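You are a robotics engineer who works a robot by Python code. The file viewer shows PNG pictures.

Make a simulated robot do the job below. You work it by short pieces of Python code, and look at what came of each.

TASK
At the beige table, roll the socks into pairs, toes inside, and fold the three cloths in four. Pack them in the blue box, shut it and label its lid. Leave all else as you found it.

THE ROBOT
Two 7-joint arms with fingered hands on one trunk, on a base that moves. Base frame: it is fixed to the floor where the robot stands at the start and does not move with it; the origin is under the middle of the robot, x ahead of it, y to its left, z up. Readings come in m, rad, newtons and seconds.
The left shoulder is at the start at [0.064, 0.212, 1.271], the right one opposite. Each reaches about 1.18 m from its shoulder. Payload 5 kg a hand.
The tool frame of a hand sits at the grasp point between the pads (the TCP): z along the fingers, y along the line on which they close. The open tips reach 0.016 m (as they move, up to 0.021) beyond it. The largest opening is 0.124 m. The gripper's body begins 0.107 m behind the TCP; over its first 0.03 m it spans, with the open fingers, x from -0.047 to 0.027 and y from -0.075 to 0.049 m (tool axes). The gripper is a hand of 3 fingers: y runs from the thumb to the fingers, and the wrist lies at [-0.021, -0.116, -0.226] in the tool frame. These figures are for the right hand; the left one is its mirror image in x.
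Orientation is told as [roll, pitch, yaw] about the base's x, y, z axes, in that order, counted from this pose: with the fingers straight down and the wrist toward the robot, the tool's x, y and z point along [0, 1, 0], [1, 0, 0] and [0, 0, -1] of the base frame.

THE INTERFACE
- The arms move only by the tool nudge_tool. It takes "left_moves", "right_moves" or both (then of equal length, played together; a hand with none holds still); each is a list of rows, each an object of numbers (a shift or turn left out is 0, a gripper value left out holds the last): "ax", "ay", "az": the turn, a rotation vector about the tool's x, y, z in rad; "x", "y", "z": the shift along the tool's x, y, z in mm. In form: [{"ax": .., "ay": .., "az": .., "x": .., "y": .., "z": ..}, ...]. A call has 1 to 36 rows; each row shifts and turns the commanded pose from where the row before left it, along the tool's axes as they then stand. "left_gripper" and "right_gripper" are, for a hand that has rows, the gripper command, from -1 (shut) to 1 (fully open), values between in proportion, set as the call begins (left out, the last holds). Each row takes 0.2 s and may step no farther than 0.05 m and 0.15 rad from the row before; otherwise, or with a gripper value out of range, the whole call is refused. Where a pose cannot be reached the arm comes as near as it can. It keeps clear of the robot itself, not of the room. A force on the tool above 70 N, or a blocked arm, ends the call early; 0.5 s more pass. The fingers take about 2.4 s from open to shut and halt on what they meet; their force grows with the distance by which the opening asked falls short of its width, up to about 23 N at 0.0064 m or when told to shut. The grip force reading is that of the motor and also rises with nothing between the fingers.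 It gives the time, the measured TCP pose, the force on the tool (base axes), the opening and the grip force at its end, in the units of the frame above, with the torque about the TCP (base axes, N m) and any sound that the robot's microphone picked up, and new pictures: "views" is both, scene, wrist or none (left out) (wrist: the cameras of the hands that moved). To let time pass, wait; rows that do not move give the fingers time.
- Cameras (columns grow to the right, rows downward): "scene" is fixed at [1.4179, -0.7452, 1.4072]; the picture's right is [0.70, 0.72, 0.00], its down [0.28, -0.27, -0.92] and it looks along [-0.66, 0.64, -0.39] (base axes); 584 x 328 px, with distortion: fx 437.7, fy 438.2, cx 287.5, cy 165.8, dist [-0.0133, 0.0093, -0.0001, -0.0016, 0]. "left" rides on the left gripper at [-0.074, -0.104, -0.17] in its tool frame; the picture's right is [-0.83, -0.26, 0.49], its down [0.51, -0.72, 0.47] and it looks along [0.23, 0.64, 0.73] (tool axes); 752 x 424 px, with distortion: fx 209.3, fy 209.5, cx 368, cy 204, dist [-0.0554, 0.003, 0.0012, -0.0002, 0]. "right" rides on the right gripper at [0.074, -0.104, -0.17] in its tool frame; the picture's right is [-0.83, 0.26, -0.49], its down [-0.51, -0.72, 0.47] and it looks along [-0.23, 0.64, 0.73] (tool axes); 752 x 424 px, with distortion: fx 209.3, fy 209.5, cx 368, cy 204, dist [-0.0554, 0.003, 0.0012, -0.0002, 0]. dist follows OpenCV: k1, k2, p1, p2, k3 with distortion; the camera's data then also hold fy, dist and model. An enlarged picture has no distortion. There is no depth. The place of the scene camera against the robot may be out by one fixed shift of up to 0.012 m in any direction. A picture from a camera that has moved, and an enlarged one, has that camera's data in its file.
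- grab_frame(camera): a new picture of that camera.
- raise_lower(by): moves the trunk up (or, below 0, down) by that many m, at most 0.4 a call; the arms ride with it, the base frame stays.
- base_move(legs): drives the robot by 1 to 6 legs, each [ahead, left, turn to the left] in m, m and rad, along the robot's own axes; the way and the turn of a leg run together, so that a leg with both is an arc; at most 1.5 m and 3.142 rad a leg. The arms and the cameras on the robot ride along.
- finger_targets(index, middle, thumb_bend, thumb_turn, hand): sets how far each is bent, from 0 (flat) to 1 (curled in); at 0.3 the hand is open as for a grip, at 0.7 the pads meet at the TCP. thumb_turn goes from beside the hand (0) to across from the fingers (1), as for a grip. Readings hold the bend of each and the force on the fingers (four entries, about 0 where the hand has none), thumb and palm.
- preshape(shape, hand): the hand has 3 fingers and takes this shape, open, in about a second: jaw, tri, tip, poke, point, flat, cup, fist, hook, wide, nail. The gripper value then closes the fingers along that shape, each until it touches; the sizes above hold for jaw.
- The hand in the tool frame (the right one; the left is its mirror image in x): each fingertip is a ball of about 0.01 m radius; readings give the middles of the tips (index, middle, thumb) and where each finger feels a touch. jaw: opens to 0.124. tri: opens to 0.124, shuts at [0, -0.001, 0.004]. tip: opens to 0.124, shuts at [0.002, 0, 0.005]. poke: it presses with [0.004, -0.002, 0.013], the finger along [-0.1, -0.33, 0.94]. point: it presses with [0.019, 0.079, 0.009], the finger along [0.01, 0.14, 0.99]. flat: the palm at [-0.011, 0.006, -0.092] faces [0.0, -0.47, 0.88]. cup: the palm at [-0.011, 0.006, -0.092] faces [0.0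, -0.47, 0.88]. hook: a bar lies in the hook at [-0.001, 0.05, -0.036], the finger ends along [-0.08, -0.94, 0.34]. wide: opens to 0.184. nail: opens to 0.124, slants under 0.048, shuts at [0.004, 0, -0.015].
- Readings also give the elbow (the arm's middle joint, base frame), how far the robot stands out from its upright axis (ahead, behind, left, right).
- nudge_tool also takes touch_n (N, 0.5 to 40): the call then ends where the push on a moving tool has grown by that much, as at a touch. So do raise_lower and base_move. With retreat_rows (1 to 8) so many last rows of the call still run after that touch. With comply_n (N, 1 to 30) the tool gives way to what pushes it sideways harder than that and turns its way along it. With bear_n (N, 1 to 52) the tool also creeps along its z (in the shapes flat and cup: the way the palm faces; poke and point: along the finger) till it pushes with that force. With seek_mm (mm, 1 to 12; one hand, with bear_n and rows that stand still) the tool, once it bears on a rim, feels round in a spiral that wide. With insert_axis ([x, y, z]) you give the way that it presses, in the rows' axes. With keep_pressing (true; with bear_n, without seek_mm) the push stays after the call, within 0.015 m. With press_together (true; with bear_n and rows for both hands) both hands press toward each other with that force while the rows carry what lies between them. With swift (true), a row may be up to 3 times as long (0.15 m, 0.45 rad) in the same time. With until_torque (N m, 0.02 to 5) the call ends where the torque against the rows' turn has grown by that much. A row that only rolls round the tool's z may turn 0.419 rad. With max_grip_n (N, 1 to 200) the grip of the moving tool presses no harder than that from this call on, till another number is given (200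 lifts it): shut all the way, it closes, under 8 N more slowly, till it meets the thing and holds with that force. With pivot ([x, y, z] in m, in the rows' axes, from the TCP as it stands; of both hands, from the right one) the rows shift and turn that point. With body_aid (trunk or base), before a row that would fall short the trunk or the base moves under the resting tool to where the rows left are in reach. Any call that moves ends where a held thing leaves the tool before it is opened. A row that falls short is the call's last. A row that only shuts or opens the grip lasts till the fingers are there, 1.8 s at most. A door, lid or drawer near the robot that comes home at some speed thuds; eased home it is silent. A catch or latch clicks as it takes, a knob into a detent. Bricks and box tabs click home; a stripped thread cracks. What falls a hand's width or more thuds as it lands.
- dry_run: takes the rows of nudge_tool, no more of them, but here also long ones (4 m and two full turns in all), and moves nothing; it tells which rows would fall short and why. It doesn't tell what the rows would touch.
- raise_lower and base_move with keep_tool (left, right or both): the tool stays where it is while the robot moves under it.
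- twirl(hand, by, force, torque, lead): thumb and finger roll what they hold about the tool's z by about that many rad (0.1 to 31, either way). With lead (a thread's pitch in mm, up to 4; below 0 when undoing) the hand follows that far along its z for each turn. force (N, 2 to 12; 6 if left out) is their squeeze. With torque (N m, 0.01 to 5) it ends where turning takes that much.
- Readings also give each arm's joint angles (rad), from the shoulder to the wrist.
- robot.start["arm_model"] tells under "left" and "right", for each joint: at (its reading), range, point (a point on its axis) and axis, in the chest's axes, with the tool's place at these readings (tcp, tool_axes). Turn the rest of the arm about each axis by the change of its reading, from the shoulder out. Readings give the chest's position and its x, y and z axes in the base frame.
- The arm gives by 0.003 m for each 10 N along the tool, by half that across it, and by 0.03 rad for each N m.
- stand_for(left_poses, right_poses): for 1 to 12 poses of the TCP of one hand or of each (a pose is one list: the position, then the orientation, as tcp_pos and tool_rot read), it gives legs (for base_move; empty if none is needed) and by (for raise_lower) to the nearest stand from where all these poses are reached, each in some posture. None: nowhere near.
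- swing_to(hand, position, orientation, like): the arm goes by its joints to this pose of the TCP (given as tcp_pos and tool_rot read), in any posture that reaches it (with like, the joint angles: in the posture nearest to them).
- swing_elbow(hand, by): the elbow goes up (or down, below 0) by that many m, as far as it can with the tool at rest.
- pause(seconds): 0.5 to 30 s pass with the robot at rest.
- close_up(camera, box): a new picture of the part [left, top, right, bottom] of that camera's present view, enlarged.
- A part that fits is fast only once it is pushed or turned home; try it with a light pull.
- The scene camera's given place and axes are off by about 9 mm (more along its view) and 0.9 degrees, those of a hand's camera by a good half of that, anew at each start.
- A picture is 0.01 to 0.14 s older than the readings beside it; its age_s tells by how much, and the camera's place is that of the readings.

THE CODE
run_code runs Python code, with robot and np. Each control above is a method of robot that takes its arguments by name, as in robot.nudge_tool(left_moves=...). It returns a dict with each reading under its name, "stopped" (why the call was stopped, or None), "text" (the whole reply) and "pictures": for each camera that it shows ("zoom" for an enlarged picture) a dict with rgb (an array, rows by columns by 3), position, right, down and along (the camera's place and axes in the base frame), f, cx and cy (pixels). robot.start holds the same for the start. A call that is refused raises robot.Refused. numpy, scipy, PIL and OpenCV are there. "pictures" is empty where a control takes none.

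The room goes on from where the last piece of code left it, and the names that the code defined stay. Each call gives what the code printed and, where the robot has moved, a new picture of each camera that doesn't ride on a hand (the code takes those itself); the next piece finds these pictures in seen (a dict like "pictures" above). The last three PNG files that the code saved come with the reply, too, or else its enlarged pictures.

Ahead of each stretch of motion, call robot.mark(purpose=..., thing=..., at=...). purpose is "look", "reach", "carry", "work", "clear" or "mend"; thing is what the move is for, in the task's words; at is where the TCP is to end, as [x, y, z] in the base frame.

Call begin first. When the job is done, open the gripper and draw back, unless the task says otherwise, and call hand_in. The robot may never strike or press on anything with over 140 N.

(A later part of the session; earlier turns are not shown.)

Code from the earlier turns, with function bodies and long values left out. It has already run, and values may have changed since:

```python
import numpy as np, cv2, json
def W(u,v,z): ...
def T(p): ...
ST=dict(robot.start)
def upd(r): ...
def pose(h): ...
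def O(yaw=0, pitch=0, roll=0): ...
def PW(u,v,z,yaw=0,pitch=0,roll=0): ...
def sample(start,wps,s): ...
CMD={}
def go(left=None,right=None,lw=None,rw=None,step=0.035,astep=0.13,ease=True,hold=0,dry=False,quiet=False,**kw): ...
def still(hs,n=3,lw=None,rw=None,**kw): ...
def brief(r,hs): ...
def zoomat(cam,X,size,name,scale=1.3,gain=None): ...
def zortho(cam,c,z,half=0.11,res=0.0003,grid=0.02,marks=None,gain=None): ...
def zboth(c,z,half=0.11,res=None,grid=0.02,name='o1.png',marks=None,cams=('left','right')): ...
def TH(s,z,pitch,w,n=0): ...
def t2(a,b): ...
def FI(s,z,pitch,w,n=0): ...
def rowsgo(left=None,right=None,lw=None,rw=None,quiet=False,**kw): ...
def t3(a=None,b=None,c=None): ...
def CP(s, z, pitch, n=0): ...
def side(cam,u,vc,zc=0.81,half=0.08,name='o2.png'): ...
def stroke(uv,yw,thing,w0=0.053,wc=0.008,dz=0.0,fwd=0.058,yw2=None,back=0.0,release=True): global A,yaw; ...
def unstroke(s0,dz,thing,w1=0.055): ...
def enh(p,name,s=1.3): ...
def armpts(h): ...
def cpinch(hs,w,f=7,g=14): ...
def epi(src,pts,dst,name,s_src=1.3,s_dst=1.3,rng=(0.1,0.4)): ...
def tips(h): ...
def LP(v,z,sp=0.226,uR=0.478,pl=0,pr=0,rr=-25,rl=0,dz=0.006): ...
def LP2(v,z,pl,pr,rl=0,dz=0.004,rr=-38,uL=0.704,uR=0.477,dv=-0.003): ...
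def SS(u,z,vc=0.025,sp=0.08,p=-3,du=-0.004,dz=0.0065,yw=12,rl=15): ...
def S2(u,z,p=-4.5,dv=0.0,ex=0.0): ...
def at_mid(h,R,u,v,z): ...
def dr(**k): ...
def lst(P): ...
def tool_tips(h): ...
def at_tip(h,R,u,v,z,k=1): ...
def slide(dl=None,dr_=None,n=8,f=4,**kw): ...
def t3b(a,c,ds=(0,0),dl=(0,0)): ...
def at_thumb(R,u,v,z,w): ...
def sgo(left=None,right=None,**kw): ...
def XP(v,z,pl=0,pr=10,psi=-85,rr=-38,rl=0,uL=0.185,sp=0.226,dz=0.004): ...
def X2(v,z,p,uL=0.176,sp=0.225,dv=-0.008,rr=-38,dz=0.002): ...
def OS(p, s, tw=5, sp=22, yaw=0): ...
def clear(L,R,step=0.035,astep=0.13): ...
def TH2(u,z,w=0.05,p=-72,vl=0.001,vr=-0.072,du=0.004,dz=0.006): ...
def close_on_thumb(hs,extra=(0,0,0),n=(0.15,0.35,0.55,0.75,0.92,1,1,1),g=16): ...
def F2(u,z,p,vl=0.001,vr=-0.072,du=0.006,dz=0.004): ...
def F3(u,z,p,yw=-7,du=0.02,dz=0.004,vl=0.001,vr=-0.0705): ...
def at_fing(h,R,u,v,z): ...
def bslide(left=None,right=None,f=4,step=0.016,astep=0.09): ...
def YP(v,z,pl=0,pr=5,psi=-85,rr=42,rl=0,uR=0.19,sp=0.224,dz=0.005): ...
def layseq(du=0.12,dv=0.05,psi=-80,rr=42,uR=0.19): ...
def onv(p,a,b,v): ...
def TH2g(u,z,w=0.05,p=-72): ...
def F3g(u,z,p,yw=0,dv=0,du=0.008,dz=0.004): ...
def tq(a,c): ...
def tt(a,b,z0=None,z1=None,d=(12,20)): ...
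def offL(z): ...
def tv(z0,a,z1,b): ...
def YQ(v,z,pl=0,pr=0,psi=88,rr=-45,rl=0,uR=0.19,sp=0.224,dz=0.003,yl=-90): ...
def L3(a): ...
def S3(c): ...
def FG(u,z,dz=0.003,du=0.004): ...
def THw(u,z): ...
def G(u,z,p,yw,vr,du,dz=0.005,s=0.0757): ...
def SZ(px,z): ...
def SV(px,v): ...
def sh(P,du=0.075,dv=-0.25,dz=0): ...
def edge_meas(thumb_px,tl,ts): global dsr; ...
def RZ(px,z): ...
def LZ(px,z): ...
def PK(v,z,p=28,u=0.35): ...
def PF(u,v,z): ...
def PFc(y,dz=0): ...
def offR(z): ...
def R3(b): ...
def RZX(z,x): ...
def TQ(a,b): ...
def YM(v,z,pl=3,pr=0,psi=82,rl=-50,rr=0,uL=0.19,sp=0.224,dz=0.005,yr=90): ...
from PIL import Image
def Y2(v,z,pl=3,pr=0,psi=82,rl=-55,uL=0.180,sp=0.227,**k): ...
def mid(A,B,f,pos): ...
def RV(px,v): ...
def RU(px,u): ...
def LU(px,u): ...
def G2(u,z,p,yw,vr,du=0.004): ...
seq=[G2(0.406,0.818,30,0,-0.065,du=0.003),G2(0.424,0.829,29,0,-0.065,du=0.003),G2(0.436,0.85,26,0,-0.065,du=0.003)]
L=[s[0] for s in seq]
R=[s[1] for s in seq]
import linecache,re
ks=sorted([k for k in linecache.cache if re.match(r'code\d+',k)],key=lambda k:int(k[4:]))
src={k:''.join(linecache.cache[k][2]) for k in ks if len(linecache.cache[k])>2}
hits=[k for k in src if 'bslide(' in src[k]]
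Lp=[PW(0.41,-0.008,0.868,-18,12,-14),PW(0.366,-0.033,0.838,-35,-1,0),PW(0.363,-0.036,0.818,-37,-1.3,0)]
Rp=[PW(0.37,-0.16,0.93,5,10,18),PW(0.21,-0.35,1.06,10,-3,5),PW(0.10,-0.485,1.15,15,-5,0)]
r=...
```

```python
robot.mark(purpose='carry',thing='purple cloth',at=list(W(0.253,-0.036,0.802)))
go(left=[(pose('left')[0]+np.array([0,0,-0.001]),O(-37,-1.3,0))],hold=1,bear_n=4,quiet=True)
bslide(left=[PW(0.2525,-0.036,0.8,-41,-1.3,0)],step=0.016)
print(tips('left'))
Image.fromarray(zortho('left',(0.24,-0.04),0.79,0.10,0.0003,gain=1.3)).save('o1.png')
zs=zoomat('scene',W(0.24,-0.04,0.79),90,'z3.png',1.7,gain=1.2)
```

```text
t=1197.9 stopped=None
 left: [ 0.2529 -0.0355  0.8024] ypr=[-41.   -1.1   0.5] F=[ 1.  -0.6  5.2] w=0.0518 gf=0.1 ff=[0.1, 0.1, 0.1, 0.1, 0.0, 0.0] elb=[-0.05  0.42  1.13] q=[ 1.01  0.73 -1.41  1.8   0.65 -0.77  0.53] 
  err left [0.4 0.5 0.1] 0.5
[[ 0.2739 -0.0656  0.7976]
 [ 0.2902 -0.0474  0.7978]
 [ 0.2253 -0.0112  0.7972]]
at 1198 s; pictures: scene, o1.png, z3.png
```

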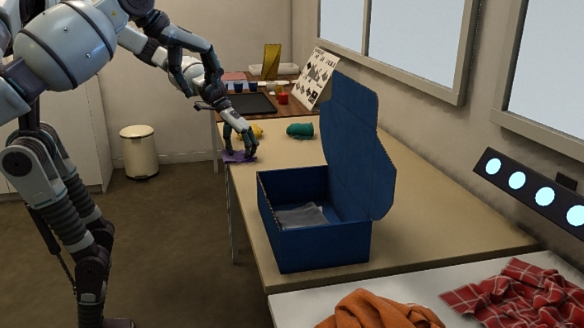

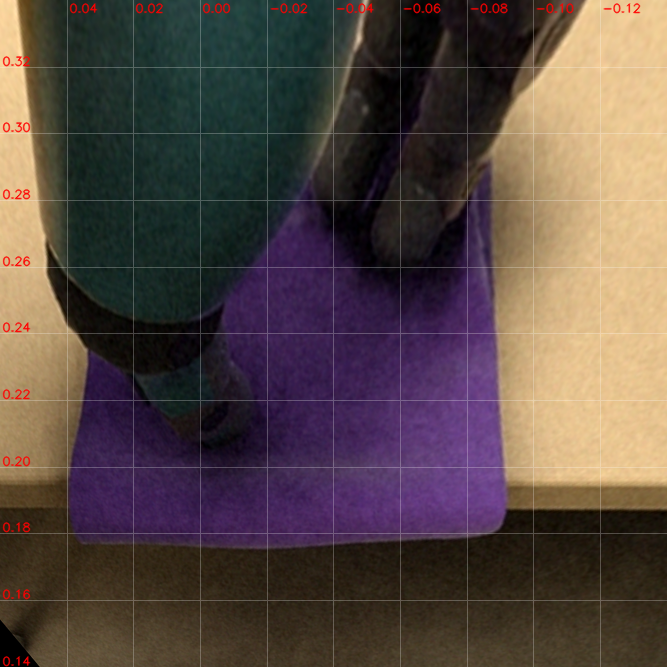

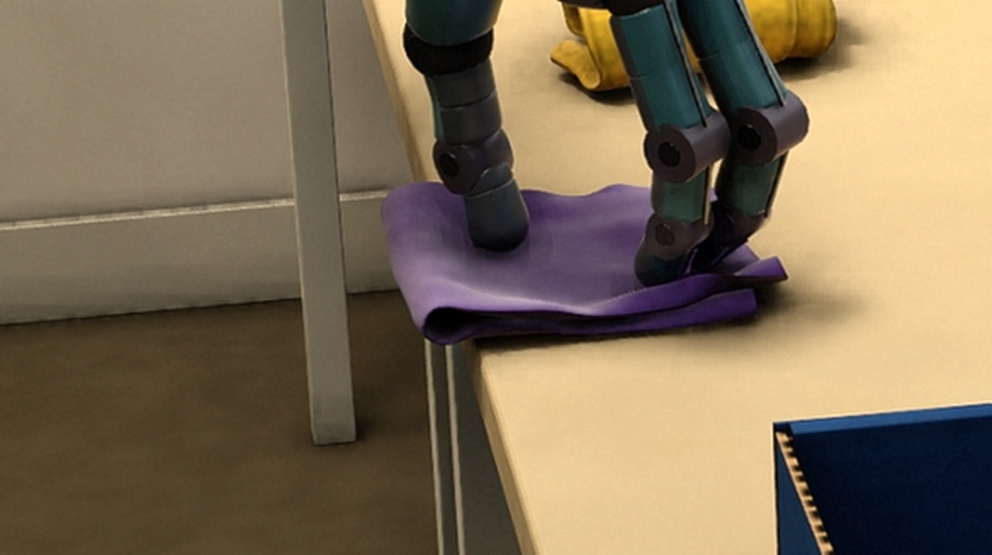

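```python
bslide(left=[PW(0.2415,-0.036,0.8,-41,-1.3,0)],step=0.008)
RE=O(-3,-69,0); vc=-0.030
robot.mark(purpose='reach',thing='purple cloth',at=list(W(0.192,vc,0.79)))
Lp=[PW(0.241,-0.036,0.832,-39,-5,0),PW(0.185,-0.033,0.86,-22,-32,0),PW(0.146,vc,0.822,-8,-56,0),at_thumb(RE,0.148,vc,0.747,0.05)]
sgo(left=Lp)
print(tips('left'))
zl=zoomat('left',W(0.185,vc,0.775),240,'z1.png',gain=1.9)
zs=zoomat('scene',W(0.2,vc,0.78),70,'z3.png',1.7,gain=1.2)
```

```text
t=1198.8 stopped=None
 left: [ 0.241  -0.0362  0.8018] ypr=[-41.3  -1.5  -0.2] F=[-0.1  0.4  3.8] w=0.0514 gf=5.4 ff=[0.0, 0.0, 0.0, 0.1, 0.1, 0.1] elb=[-0.06  0.43  1.13] q=[ 1.    0.74 -1.41  1.82  0.64 -0.77  0.54] 
  err left [-0.5 -0.2 -0.6] 0.4
t=1202.3 stopped=None
 left: [ 0.1582 -0.0306  0.7798] ypr=[ -2.9 -69.   -0.2] F=[ 0.9  1.5 -0.3] w=0.0518 gf=0.0 ff=[0.0, 0.0, 0.0, 0.1, 0.1, 0.0] elb=[-0.34  0.32  0.93] q=[ 0.1   0.47 -0.94  1.63 -1.9  -1.05  2.17] 
  err left [ 0.1 -0.1 -2.1] 0.1
[[ 0.1752 -0.0408  0.8121]
 [ 0.1768 -0.0158  0.8117]
 [ 0.147  -0.0305  0.7436]]
at 1202 s; pictures: scene, z1.png, z3.png
```

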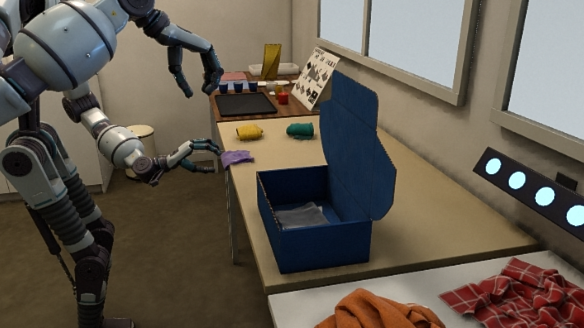

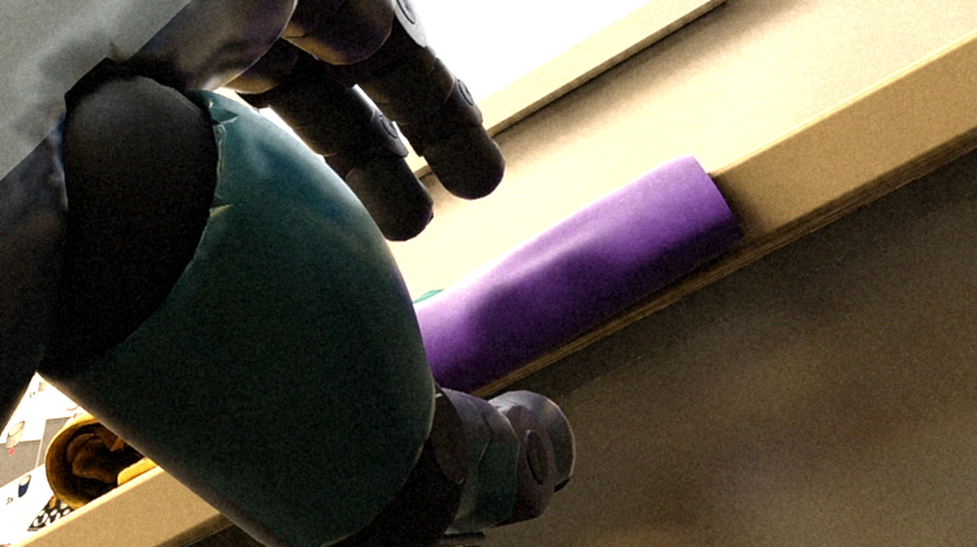

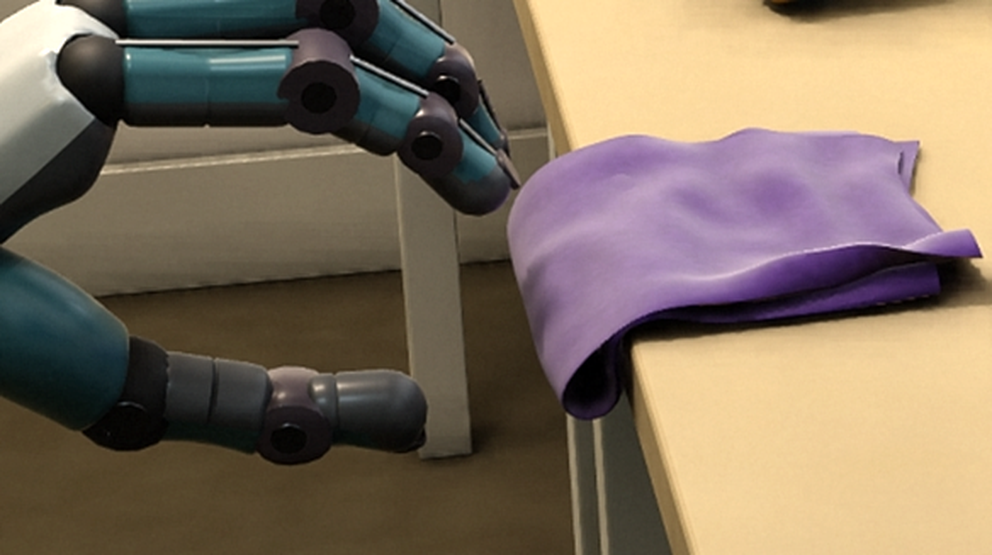

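```python
print('table edge (u,z)',edge_meas((390,408),(730,165),(634,350)))
print('loop bottom',t3(L3((744,236)),None,S3((590,418))))
print('loop outer',t3(L3((722,200)),None,S3((560,395))))
for px in [(470,393),(560,345),(640,295),(744,236)]: print(px,LU(px,0.195))
print(LU((420,305),0.195),LU((695,156),0.2))
```

```text
table edge (u,z) [0.2071 0.7834]
loop bottom (array([ 0.1951, -0.0958,  0.7628]), [0.0003, 0.0003])
loop outer (array([ 0.1875, -0.0961,  0.7719]), [0.0012, 0.0012])
(470, 393) [ 0.195  -0.0051  0.759 ]
(560, 345) [ 0.195  -0.0358  0.7593]
(640, 295) [ 0.195  -0.0629  0.7614]
(744, 236) [ 0.195  -0.0959  0.7626]
[ 0.195  -0.0016  0.7888] [ 0.2    -0.0955  0.7894]
at 1202 s; pictures: none, as the robot has not moved
```

```python
vc=-0.031
seq=[(0.172,0.7455),(0.195,0.746),(0.194,0.752),(0.189,0.758),(0.187,0.766),(0.191,0.773),(0.191,0.773)]
P=[at_thumb(RE,u,vc,z,0.052) for u,z in seq]
P=[at_thumb(RE,0.157,vc,0.745,0.052)]+P[:1]+[at_thumb(RE,0.186,vc,0.7455,0.052)]+P[1:]
r=rowsgo(left=P)
print(tips('left'))
zl=zoomat('left',W(0.185,vc,0.78),240,'z1.png',gain=1.9)
zs=zoomat('scene',W(0.2,vc,0.78),70,'z3.png',1.7,gain=1.2)
```

```text
t=1204.2 stopped=None
 left: [ 0.2015 -0.0313  0.8086] ypr=[ -2.9 -68.7  -0.2] F=[ 0.9  1.3 -0.1] w=0.0518 gf=0.0 ff=[0.0, 0.0, 0.1, 0.1, 0.0, 0.1] elb=[-0.32  0.32  0.93] q=[ 0.15  0.46 -0.9   1.66 -1.83 -0.98  2.12] 
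[[ 0.2185 -0.0415  0.8408]
 [ 0.2202 -0.0164  0.8405]
 [ 0.19   -0.0311  0.7725]]
at 1204 s; pictures: scene, z1.png, z3.png
```

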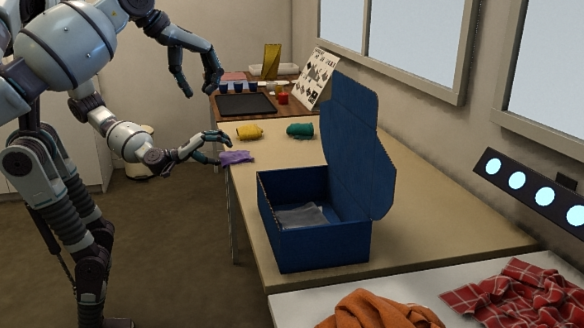

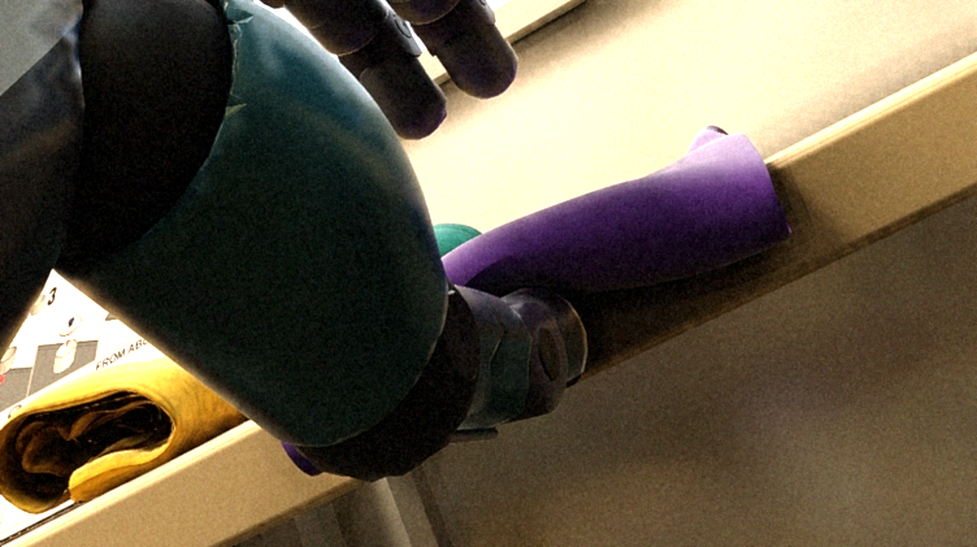

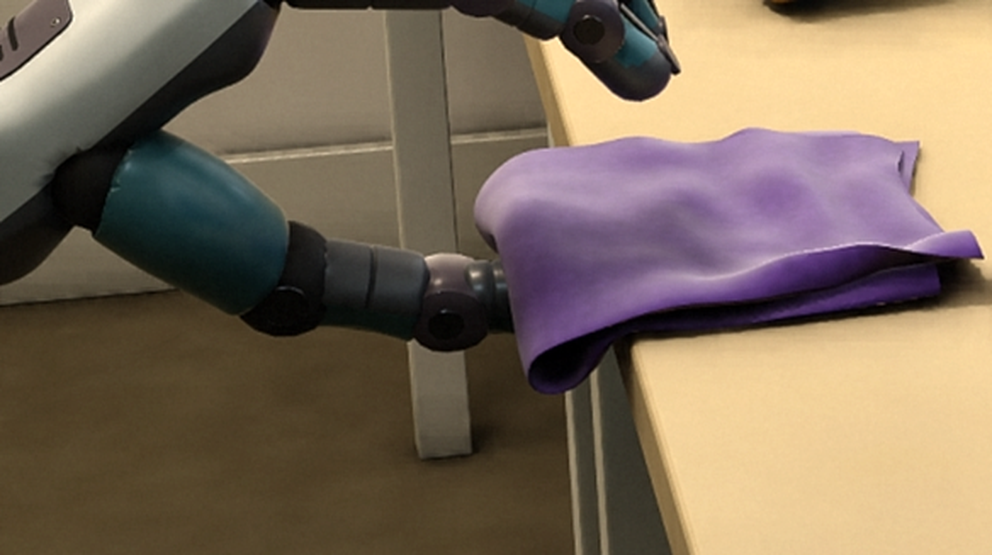

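```python
robot.mark(purpose='work',thing='purple cloth',at=list(W(0.193,vc,0.795)))
close_on_thumb(['left'],extra=(0.0005,0,0.010),n=(0.15,0.35,0.55,0.75,0.92,1,1,1,1,1,1))
print(tips('left'))
zl=zoomat('left',W(0.19,vc-0.005,0.785),200,'z1.png',gain=1.8)
zs=zoomat('scene',W(0.24,vc,0.785),70,'z3.png',1.7,gain=1.2)
print(ST['robot x, y, heading'],T(np.r_[ST['robot x, y, heading'][:2],0]),ST.get('stands out'), [k for k in ST if 'stand' in k or 'trunk' in k])
```

```text
t=1206.9 stopped=None
 left: [ 0.1921 -0.0306  0.7928] ypr=[ -3.  -68.8  -0.1] F=[0.8 1.4 0.3] w=0.0 gf=16.1 ff=[0.0, 0.1, 0.0, 0.1, 0.1, 0.1] elb=[-0.33  0.32  0.93] q=[ 0.14  0.46 -0.92  1.63 -1.86 -1.01  2.15] 
[[ 0.1994 -0.0401  0.7975]
 [ 0.2001 -0.0153  0.7962]
 [ 0.1921 -0.03    0.7803]]
[-0.1096, -0.3482, 1.033] [-0.3556 -0.0823  0.    ] [0.56, 0.26, 0.49, 0.73] ['trunk travel left (down, up)', 'stands out']
at 1207 s; pictures: scene, z1.png, z3.png
```

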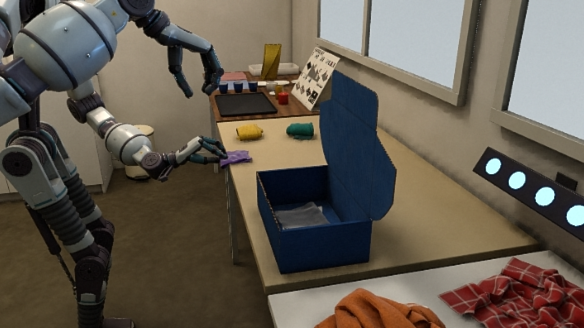

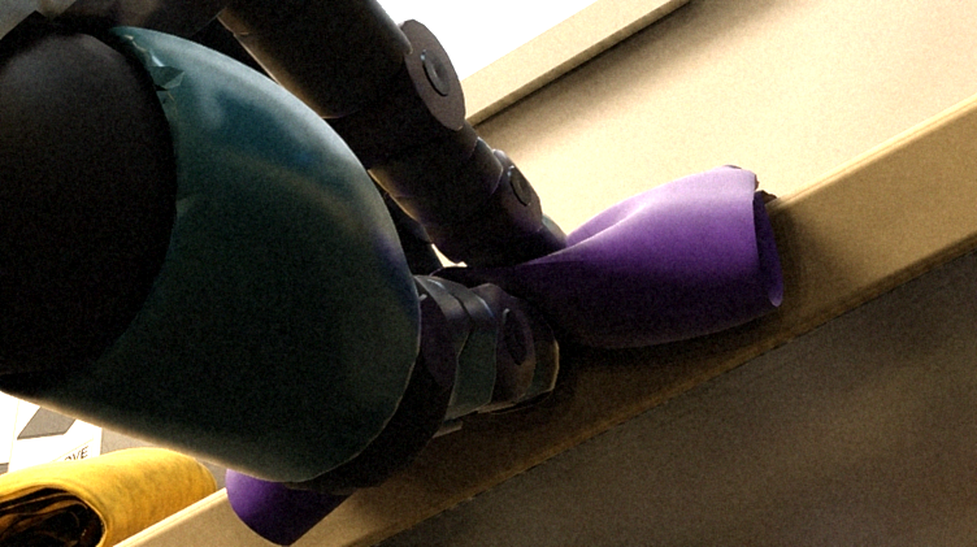

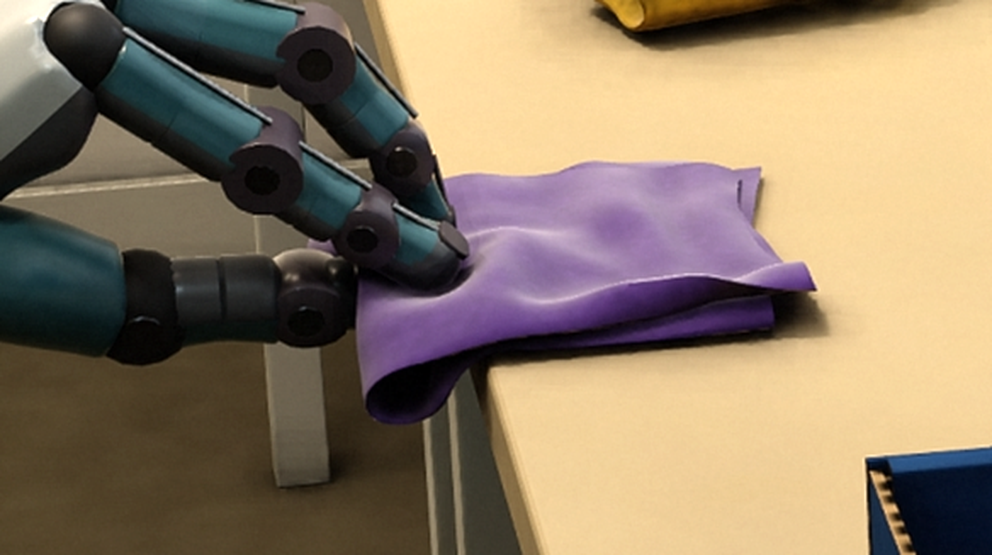

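```python
Lc=[PW(0.195,vc,0.812,-3,-66,0),PW(0.21,vc,0.85,-5,-55,0),PW(0.245,-0.04,0.925,-15,-32,0),PW(0.27,-0.10,1.0,-48,0,0),PW(0.275,-0.20,1.045,-90,26,0)]
pk=[PK(-0.50,1.03,26),PK(-0.503,0.93,26),PK(-0.542,0.873,31),PK(-0.59,0.84,34),PK(-0.635,0.86,32),PK(-0.60,0.96,15)]
def sock(yp,du,dv):
    return [PW(0.30,-0.30,1.0,-50+yp*0.3,0,0),PW(0.31,0.175,0.92,yp,0,0),PW(0.31,0.175,0.80,yp,0,0),PW(0.31,0.175,1.0,yp,0,0),PW(0.31,-0.3,1.02,yp/2,0,0),PW(0.385,-0.695,0.98,0,-8,0),PW(0.385,-0.695,0.81,0,-8,0)]
def teal(yp):
    return [PW(0.54,0.16,0.92,yp,0,0),PW(0.54,0.16,0.80,yp,0,0),PW(0.5,0.1,1.0,yp,0,0),PW(0.31,-0.3,1.02,yp/2,0,0),PW(0.31,-0.695,0.98,0,6,0),PW(0.31,-0.695,0.81,0,6,0)]
for du,dv in [(0.075,-0.275),(0.15,-0.22),(0.22,-0.165),(0.2,-0.24)]:
    print('STAND',du,dv)
    print(' purple',dr(left=Lc+[sh(P,du,dv) for P in pk])[:230])
    for yp in (-90,):
        print(' yellow',yp,dr(left=Lc[:3]+[sh(P,du,dv) for P in sock(yp,du,dv)])[:230])
        print(' teal',yp,dr(left=Lc[:3]+[sh(P,du,dv) for P in teal(yp)])[:230])
```

```text
STAND 0.075 -0.275
 purple 31 rows: every row is in reach
 yellow -90 69 rows: every row is in reach
 teal -90 60 rows: left hand would fall short: row 11, 12, 13, 14 (row 11: the arm is stretched; short by 0.048 m and 0.087 rad; another posture of the arm reaches the last pose; with body_aid the robot looks for a place from which the rows
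STAND 0.15 -0.22
 purple 34 rows: every row is in reach
 yellow -90 69 rows: left hand would fall short: row 32, 33, 34, 35 (row 32: the arm would meet the other arm; short by 0.012 m and 0.017 rad; another posture of the arm reaches the last pose; with body_aid the robot looks for a place from wh
 teal -90 58 rows: left hand would fall short: row 27, 28, 29 (row 27: the arm would meet the other arm; short by 0.041 m and 0.035 rad; another posture of the arm reaches the last pose; with body_aid the robot looks for a place from which 
STAND 0.22 -0.165
 purple 36 rows: left hand would fall short: row 32, 33, 34, 35, 36 (row 32: the arm would meet the other arm; short by 0.009 m and 0.0 rad; another posture of the arm reaches the last pose; with body_aid the robot looks for a place from 
 yellow -90 69 rows: left hand would fall short: row 32, 33, 34, 35 (row 32: the arm would meet the other arm; short by 0.033 m and 0.07 rad; another posture of the arm reaches the last pose; with body_aid the robot looks for a place from whi
 teal -90 56 rows: left hand would fall short: row 25, 26 (row 25: the arm would meet the other arm; short by 0.028 m and 0.052 rad; another posture of the arm reaches the last pose; with body_aid the robot looks for a place from which the 
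STAND 0.2 -0.24
 purple 35 rows: every row is in reach
 yellow -90 69 rows: every row is in reach
 teal -90 58 rows: every row is in reach
at 1207 s; pictures: scene
```

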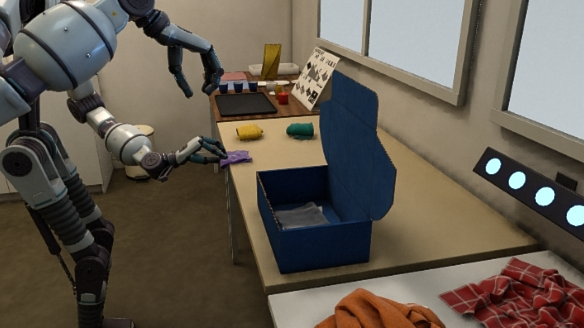

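```python
du,dv=0.19,-0.245
Lc=[PW(0.195,vc,0.812,-3,-66,0),PW(0.205,vc,0.85,-5,-55,0),PW(0.225,-0.04,0.925,-15,-32,0),PW(0.195,-0.10,1.005,-45,-3,0),PW(0.145,-0.19,1.05,-78,20,0)]
A=pose('right'); B=PW(0.20-du,-0.87-dv,1.16,25,-5,0)
Rc=[sample(A,[B],f) for f in (0.02,0.15,0.4,0.7,1.0)]
print(dr(left=Lc,right=Rc))
for nm,sq in [('purple',Lc+[sh(P,du,dv) for P in pk]),('yellow',Lc+[sh(P,du,dv) for P in sock(-90,du,dv)]),('teal',Lc+[sh(P,du,dv) for P in teal(-90)])]:
    print(nm,dr(left=sq,right=Rc+[B]*(len(sq)-5))[:250])
```

```text
18 rows: every row is in reach
purple 31 rows: every row is in reach
yellow 75 rows: every row is in reach
teal 75 rows: every row is in reach
at 1207 s; pictures: scene
```

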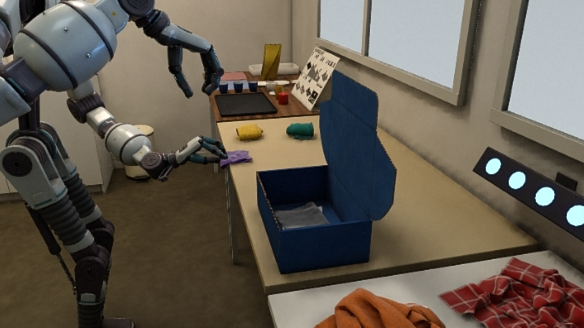

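```python
robot.mark(purpose='carry',thing='purple cloth',at=list(W(0.35,-0.59,0.84)))
r=sgo(left=Lc,right=Rc,step=[0.015,0.03,0.035,0.035,0.035],astep=0.12)
zl=zoomat('left',W(0.145,-0.19,0.99),300,'z1.png',gain=1.4)
zr=zoomat('right',W(0.145,-0.19,0.99),260,'z2.png',gain=1.4)
print(armpts('right') if callable(armpts) else None)
```

```text
t=1211.7 stopped=None
 left: [ 0.1449 -0.1912  1.05  ] ypr=[-77.8  20.1   0.3] F=[-0.6  0.  -0.2] w=0.0 gf=15.5 ff=[0.0, 0.0, 0.1, 0.1, 0.0, 0.0] elb=[0.07 0.26 1.17] q=[ 1.23  0.34 -1.18  1.93  1.16 -1.62  0.07]
 right: [ 0.01   -0.6242  1.1605] ypr=[24.9 -5.   0. ] F=[-1.6  0.5 -3.2] w=0.0244 gf=0.0 ff=[0.1, 0.1, 0.0, 0.0, 0.0, 0.1] elb=[-0.45 -0.67  1.1 ] q=[-0.28  0.86  1.    2.22  1.5  -1.58 -0.32] 
  err left [-0.1 -1.2  0. ] 0.3
  err right [-0.   0.8  0.5] 0.1
[[-0.3454 -0.2089  1.373 ]
 [-0.3456 -0.2926  1.373 ]
 [-0.3852 -0.4008  1.2875]
 [-0.4506 -0.6733  1.1006]
 [-0.3338 -0.7047  1.1821]
 [-0.1038 -0.7001  1.3752]
 [-0.0704 -0.6847  1.3344]]
at 1212 s; pictures: scene, z1.png, z2.png
```

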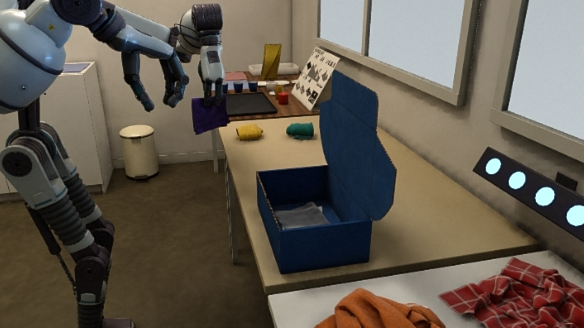

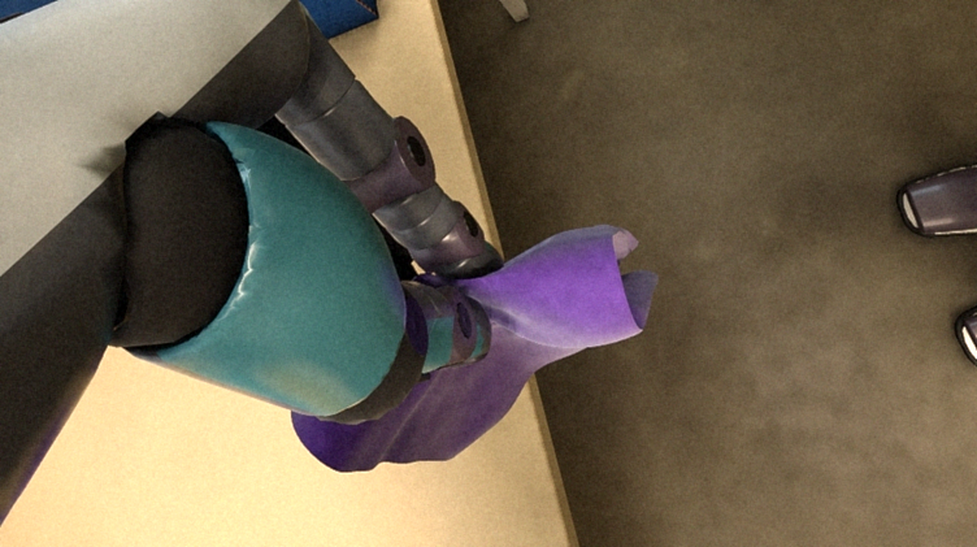

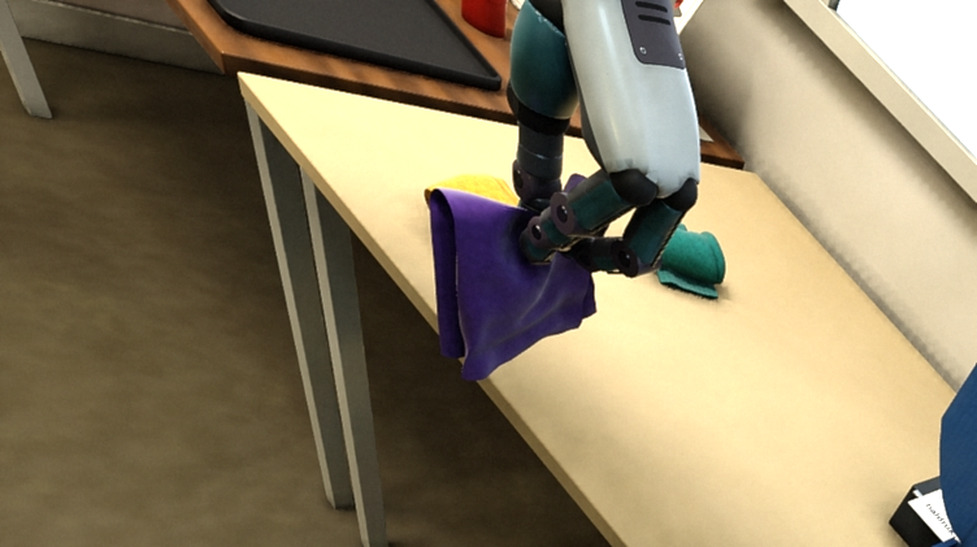

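```python
r=upd(robot.base_move(legs=[[0.19,-0.245,0]])); CMD.clear(); brief(r,['left','right']); print(r['robot x, y, heading'],T(np.r_[r['robot x, y, heading'][:2],0]))
zl=zoomat('left',W(0.36,-0.54,0.88),420,'z1.png',gain=1.7)
zr=zoomat('right',W(0.36,-0.54,0.88),340,'z2.png',gain=1.9)
zs=zoomat('scene',W(0.37,-0.5,0.90),200,'z3.png',1.7,gain=1.6)
```

```text
t=1215.7 stopped=None
 left: [ 0.3351 -0.4399  1.0499] ypr=[-77.8  20.    0.2] F=[-0.4 -0.1 -0.4] w=0.0 gf=16.0 ff=[0.0, 0.0, 0.0, 0.1, 0.1, 0.0] elb=[0.26 0.01 1.17] q=[ 1.23  0.34 -1.18  1.93  1.16 -1.62  0.07]
 right: [ 0.2001 -0.8739  1.1597] ypr=[24.8 -5.   0. ] F=[-1.4  0.2 -3.3] w=0.0244 gf=0.0 ff=[0.0, 0.0, 0.1, 0.0, 0.0, 0.0] elb=[-0.26 -0.92  1.1 ] q=[-0.29  0.86  1.    2.22  1.5  -1.58 -0.32] 
[0.1997, -0.3082, 1.035] [-0.1642 -0.3285  0.    ]
at 1217 s; pictures: scene, z1.png, z2.png, z3.png
```

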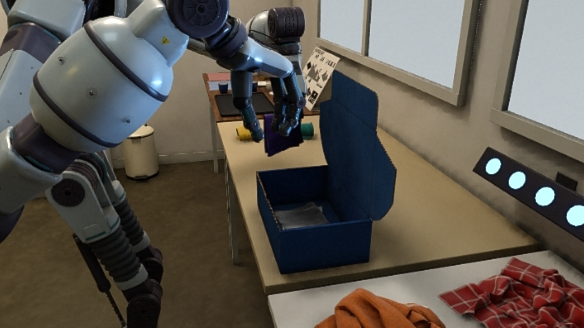

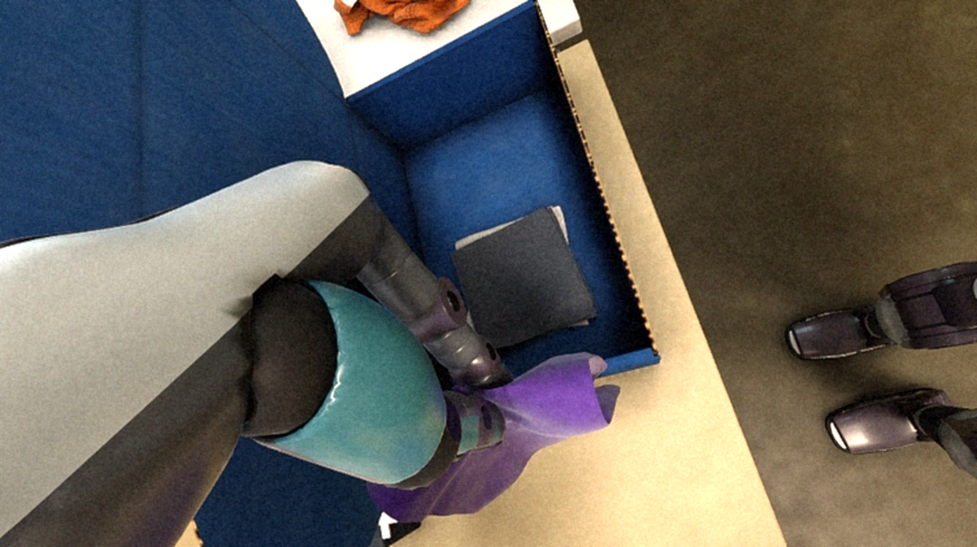

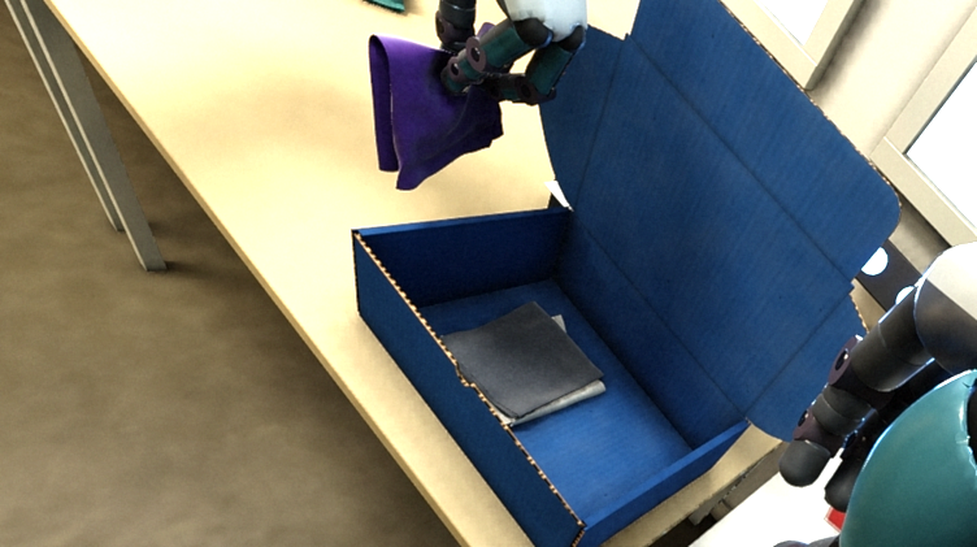

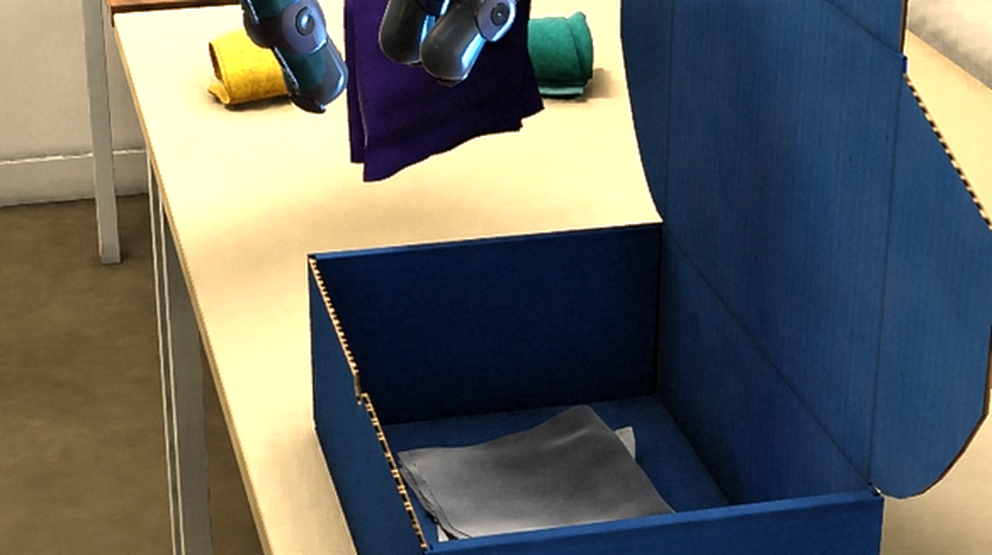

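```python
def T2(a,b): x,e=t2(L3(a),R3(b)); return x.round(4),np.round(e,4)
print('front-left top outer',T2((659,362),(353,231)),LZ((659,362),0.896),RZ((353,231),0.892))
print('front-right top',LZ((533,0),0.896),RZ((585,528),0.892))
print('back-right top',T2((345,98),(748,422)),LZ((345,98),0.896),RZ((748,422),0.892))
print('back-left top',RZ((570,208),0.892))
print('grey corners',T2((549,207),(517,418)),T2((453,250),(604,375)),T2((596,316),(441,338)))
print('grey L',[LZ(p,0.802) for p in [(549,207),(453,250),(596,316),(490,350)]])
print('grey R',[RZ(p,0.797) for p in [(517,418),(604,375),(441,338),(533,301)]])
print('cloth bottom near',T2((607,368),(398,189)),T2((620,388),(380,170)))
print('cloth top near',T2((607,427),(372,38)))
```

```text
front-left top outer (array([ 0.247 , -0.4445,  0.8904]), array([0.0018, 0.0018])) [ 0.2488 -0.4448  0.896 ] [ 0.2494 -0.4369  0.892 ]
front-right top [ 0.2445 -0.8047  0.896 ] [ 0.2415 -0.7755  0.892 ]
back-right top (array([ 0.4449, -0.7892,  0.9103]), array([0.0118, 0.0118])) [ 0.4673 -0.8162  0.896 ] [ 0.454  -0.7789  0.892 ]
back-left top [ 0.4652 -0.4446  0.892 ]
grey corners (array([ 0.2931, -0.6349,  0.8107]), array([0.006, 0.006])) (array([ 0.4073, -0.6298,  0.8104]), array([0.0085, 0.0085])) (array([ 0.2868, -0.5119,  0.7974]), array([0.0022, 0.0022]))
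grey L [array([ 0.2997, -0.6421,  0.802 ]), array([ 0.4191, -0.638 ,  0.802 ]), array([ 0.2885, -0.5118,  0.802 ]), array([ 0.4046, -0.512 ,  0.802 ])]
grey R [array([ 0.2987, -0.6202,  0.797 ]), array([ 0.4141, -0.6146,  0.797 ]), array([ 0.2906, -0.5024,  0.797 ]), array([ 0.4056, -0.4883,  0.797 ])]
cloth bottom near (array([ 0.2808, -0.4466,  0.9341]), array([0.001, 0.001])) (array([ 0.2758, -0.4312,  0.9414]), array([0.0015, 0.0015]))
cloth top near (array([ 0.2802, -0.4127,  1.043 ]), array([0.0009, 0.0009]))
at 1217 s; pictures: none, as the robot has not moved
```

```python
r=sgo(left=[PK(-0.505,1.04,24),PK(-0.516,1.01,26),PK(-0.514,0.94,26)],step=[0.025,0.02,0.022])
zl=zoomat('left',W(0.35,-0.52,0.85),280,'z1.png',gain=2.0)
zr=zoomat('right',W(0.35,-0.52,0.86),170,'z2.png',gain=2.4)
zs=zoomat('scene',W(0.37,-0.52,0.86),130,'z3.png',1.7,gain=2.2)
```

```text
t=1218.7 stopped=None
 left: [ 0.3498 -0.5135  0.9393] ypr=[-90.2  25.9  -0.1] F=[-0.8 -0.2 -0.2] w=0.0 gf=16.2 ff=[0.1, 0.0, 0.1, 0.1, 0.1, 0.0] elb=[ 0.26 -0.08  1.14] q=[ 1.19  0.15 -1.34  1.64  1.09 -1.54 -0.18] 
  err left [-0.2  0.5 -0.7] 0.2
at 1219 s; pictures: scene, z1.png, z2.png, z3.png
```

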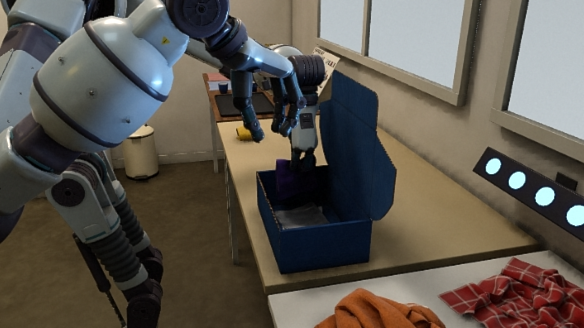

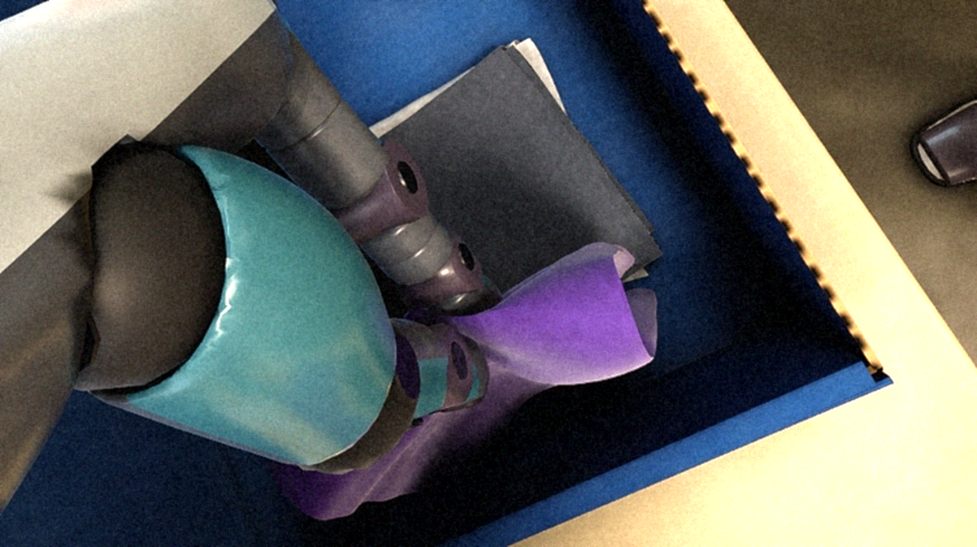

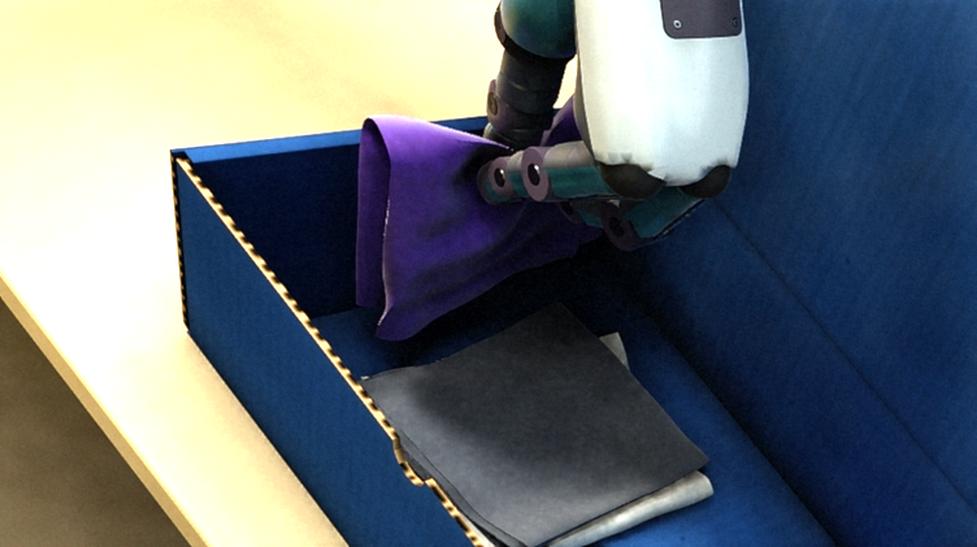

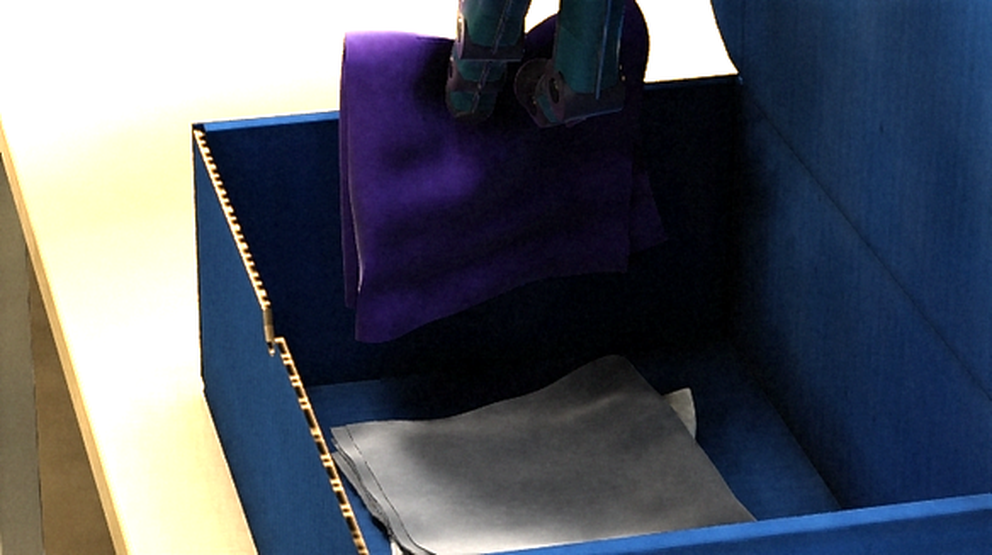

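```python
r=sgo(left=[PK(-0.528,0.92,27),PK(-0.555,0.887,29),PK(-0.584,0.86,32),PK(-0.604,0.842,34)],step=0.014)
print(tips('left'))
zl=zoomat('left',W(0.35,-0.56,0.82),280,'z1.png',gain=2.2)
zr=zoomat('right',W(0.35,-0.56,0.83),150,'z2.png',gain=2.6)
zs=zoomat('scene',W(0.37,-0.56,0.83),130,'z3.png',1.7,gain=2.4)
```

```text
t=1221.8 stopped=None
 left: [ 0.3504 -0.6035  0.8427] ypr=[-89.7  34.1   0.1] F=[-0.6  0.1  0. ] w=0.0 gf=16.0 ff=[0.0, 0.0, 0.0, 0.1, 0.1, 0.1] elb=[ 0.26 -0.21  1.14] q=[ 1.2  -0.12 -1.52  1.25  1.06 -1.46 -0.19] 
  err left [0.4 0.5 0.7] 0.3
[[ 0.3409 -0.6049  0.834 ]
 [ 0.3663 -0.6037  0.836 ]
 [ 0.3515 -0.5928  0.8455]]
at 1222 s; pictures: scene, z1.png, z2.png, z3.png
```

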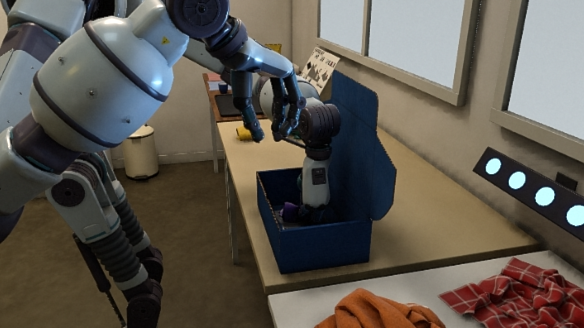

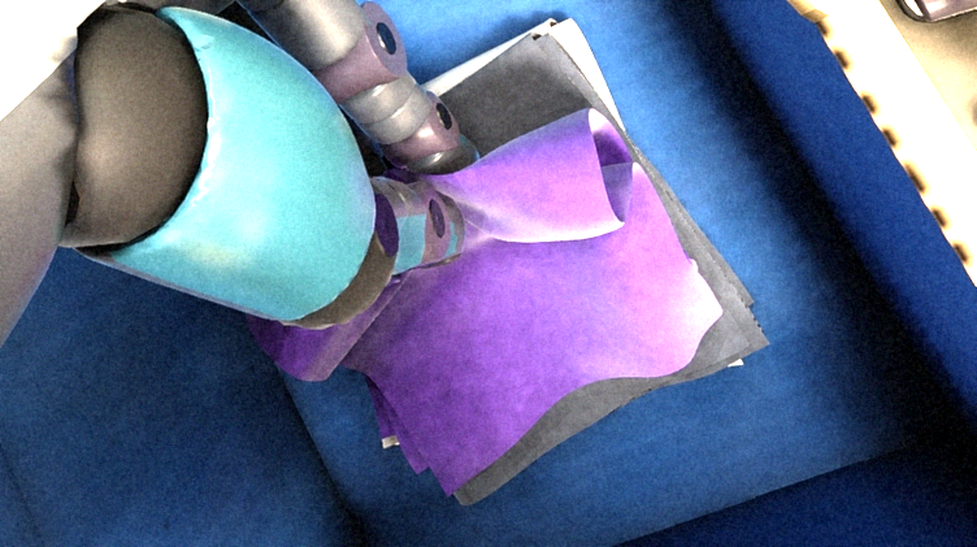

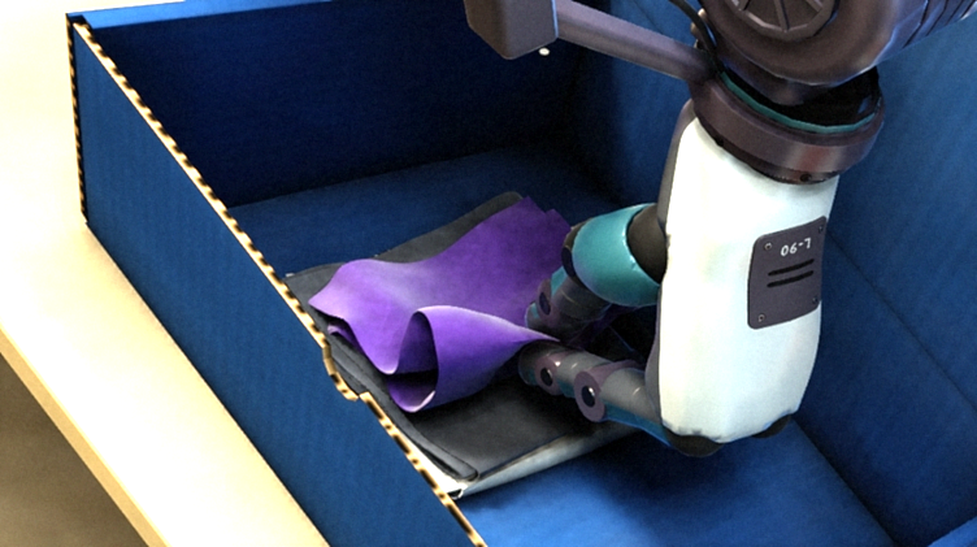

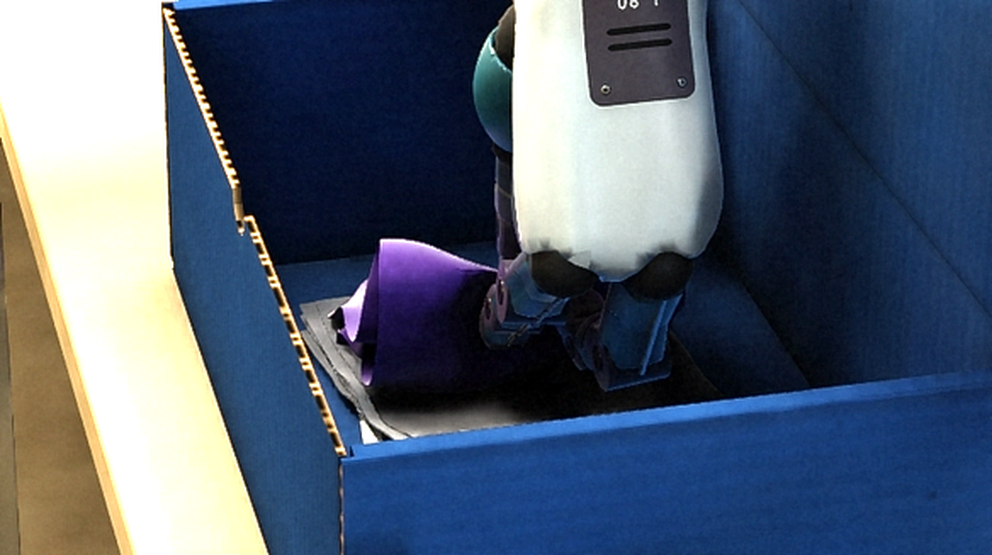

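```python
r=sgo(left=[PK(-0.617,0.831,44)],step=0.008,astep=0.07)
print(tips('left'))
zl=zoomat('left',W(0.35,-0.57,0.82),280,'z1.png',gain=2.0)
zr=zoomat('right',W(0.35,-0.57,0.83),150,'z2.png',gain=2.6)
```

```text
t=1223.0 stopped=None
 left: [ 0.3493 -0.6177  0.8312] ypr=[-90.   43.9  -0.3] F=[-1.  -0.   0.1] w=0.0 gf=16.6 ff=[0.0, 0.0, 0.0, 0.0, 0.0, 0.0] elb=[ 0.24 -0.27  1.15] q=[ 1.21 -0.26 -1.58  1.04  1.06 -1.55 -0.23] 
  err left [-0.7 -0.7  0.2] 0.3
[[ 0.3398 -0.6176  0.8225]
 [ 0.3652 -0.6167  0.8245]
 [ 0.3505 -0.6076  0.8357]]
at 1223 s; pictures: scene, z1.png, z2.png
```

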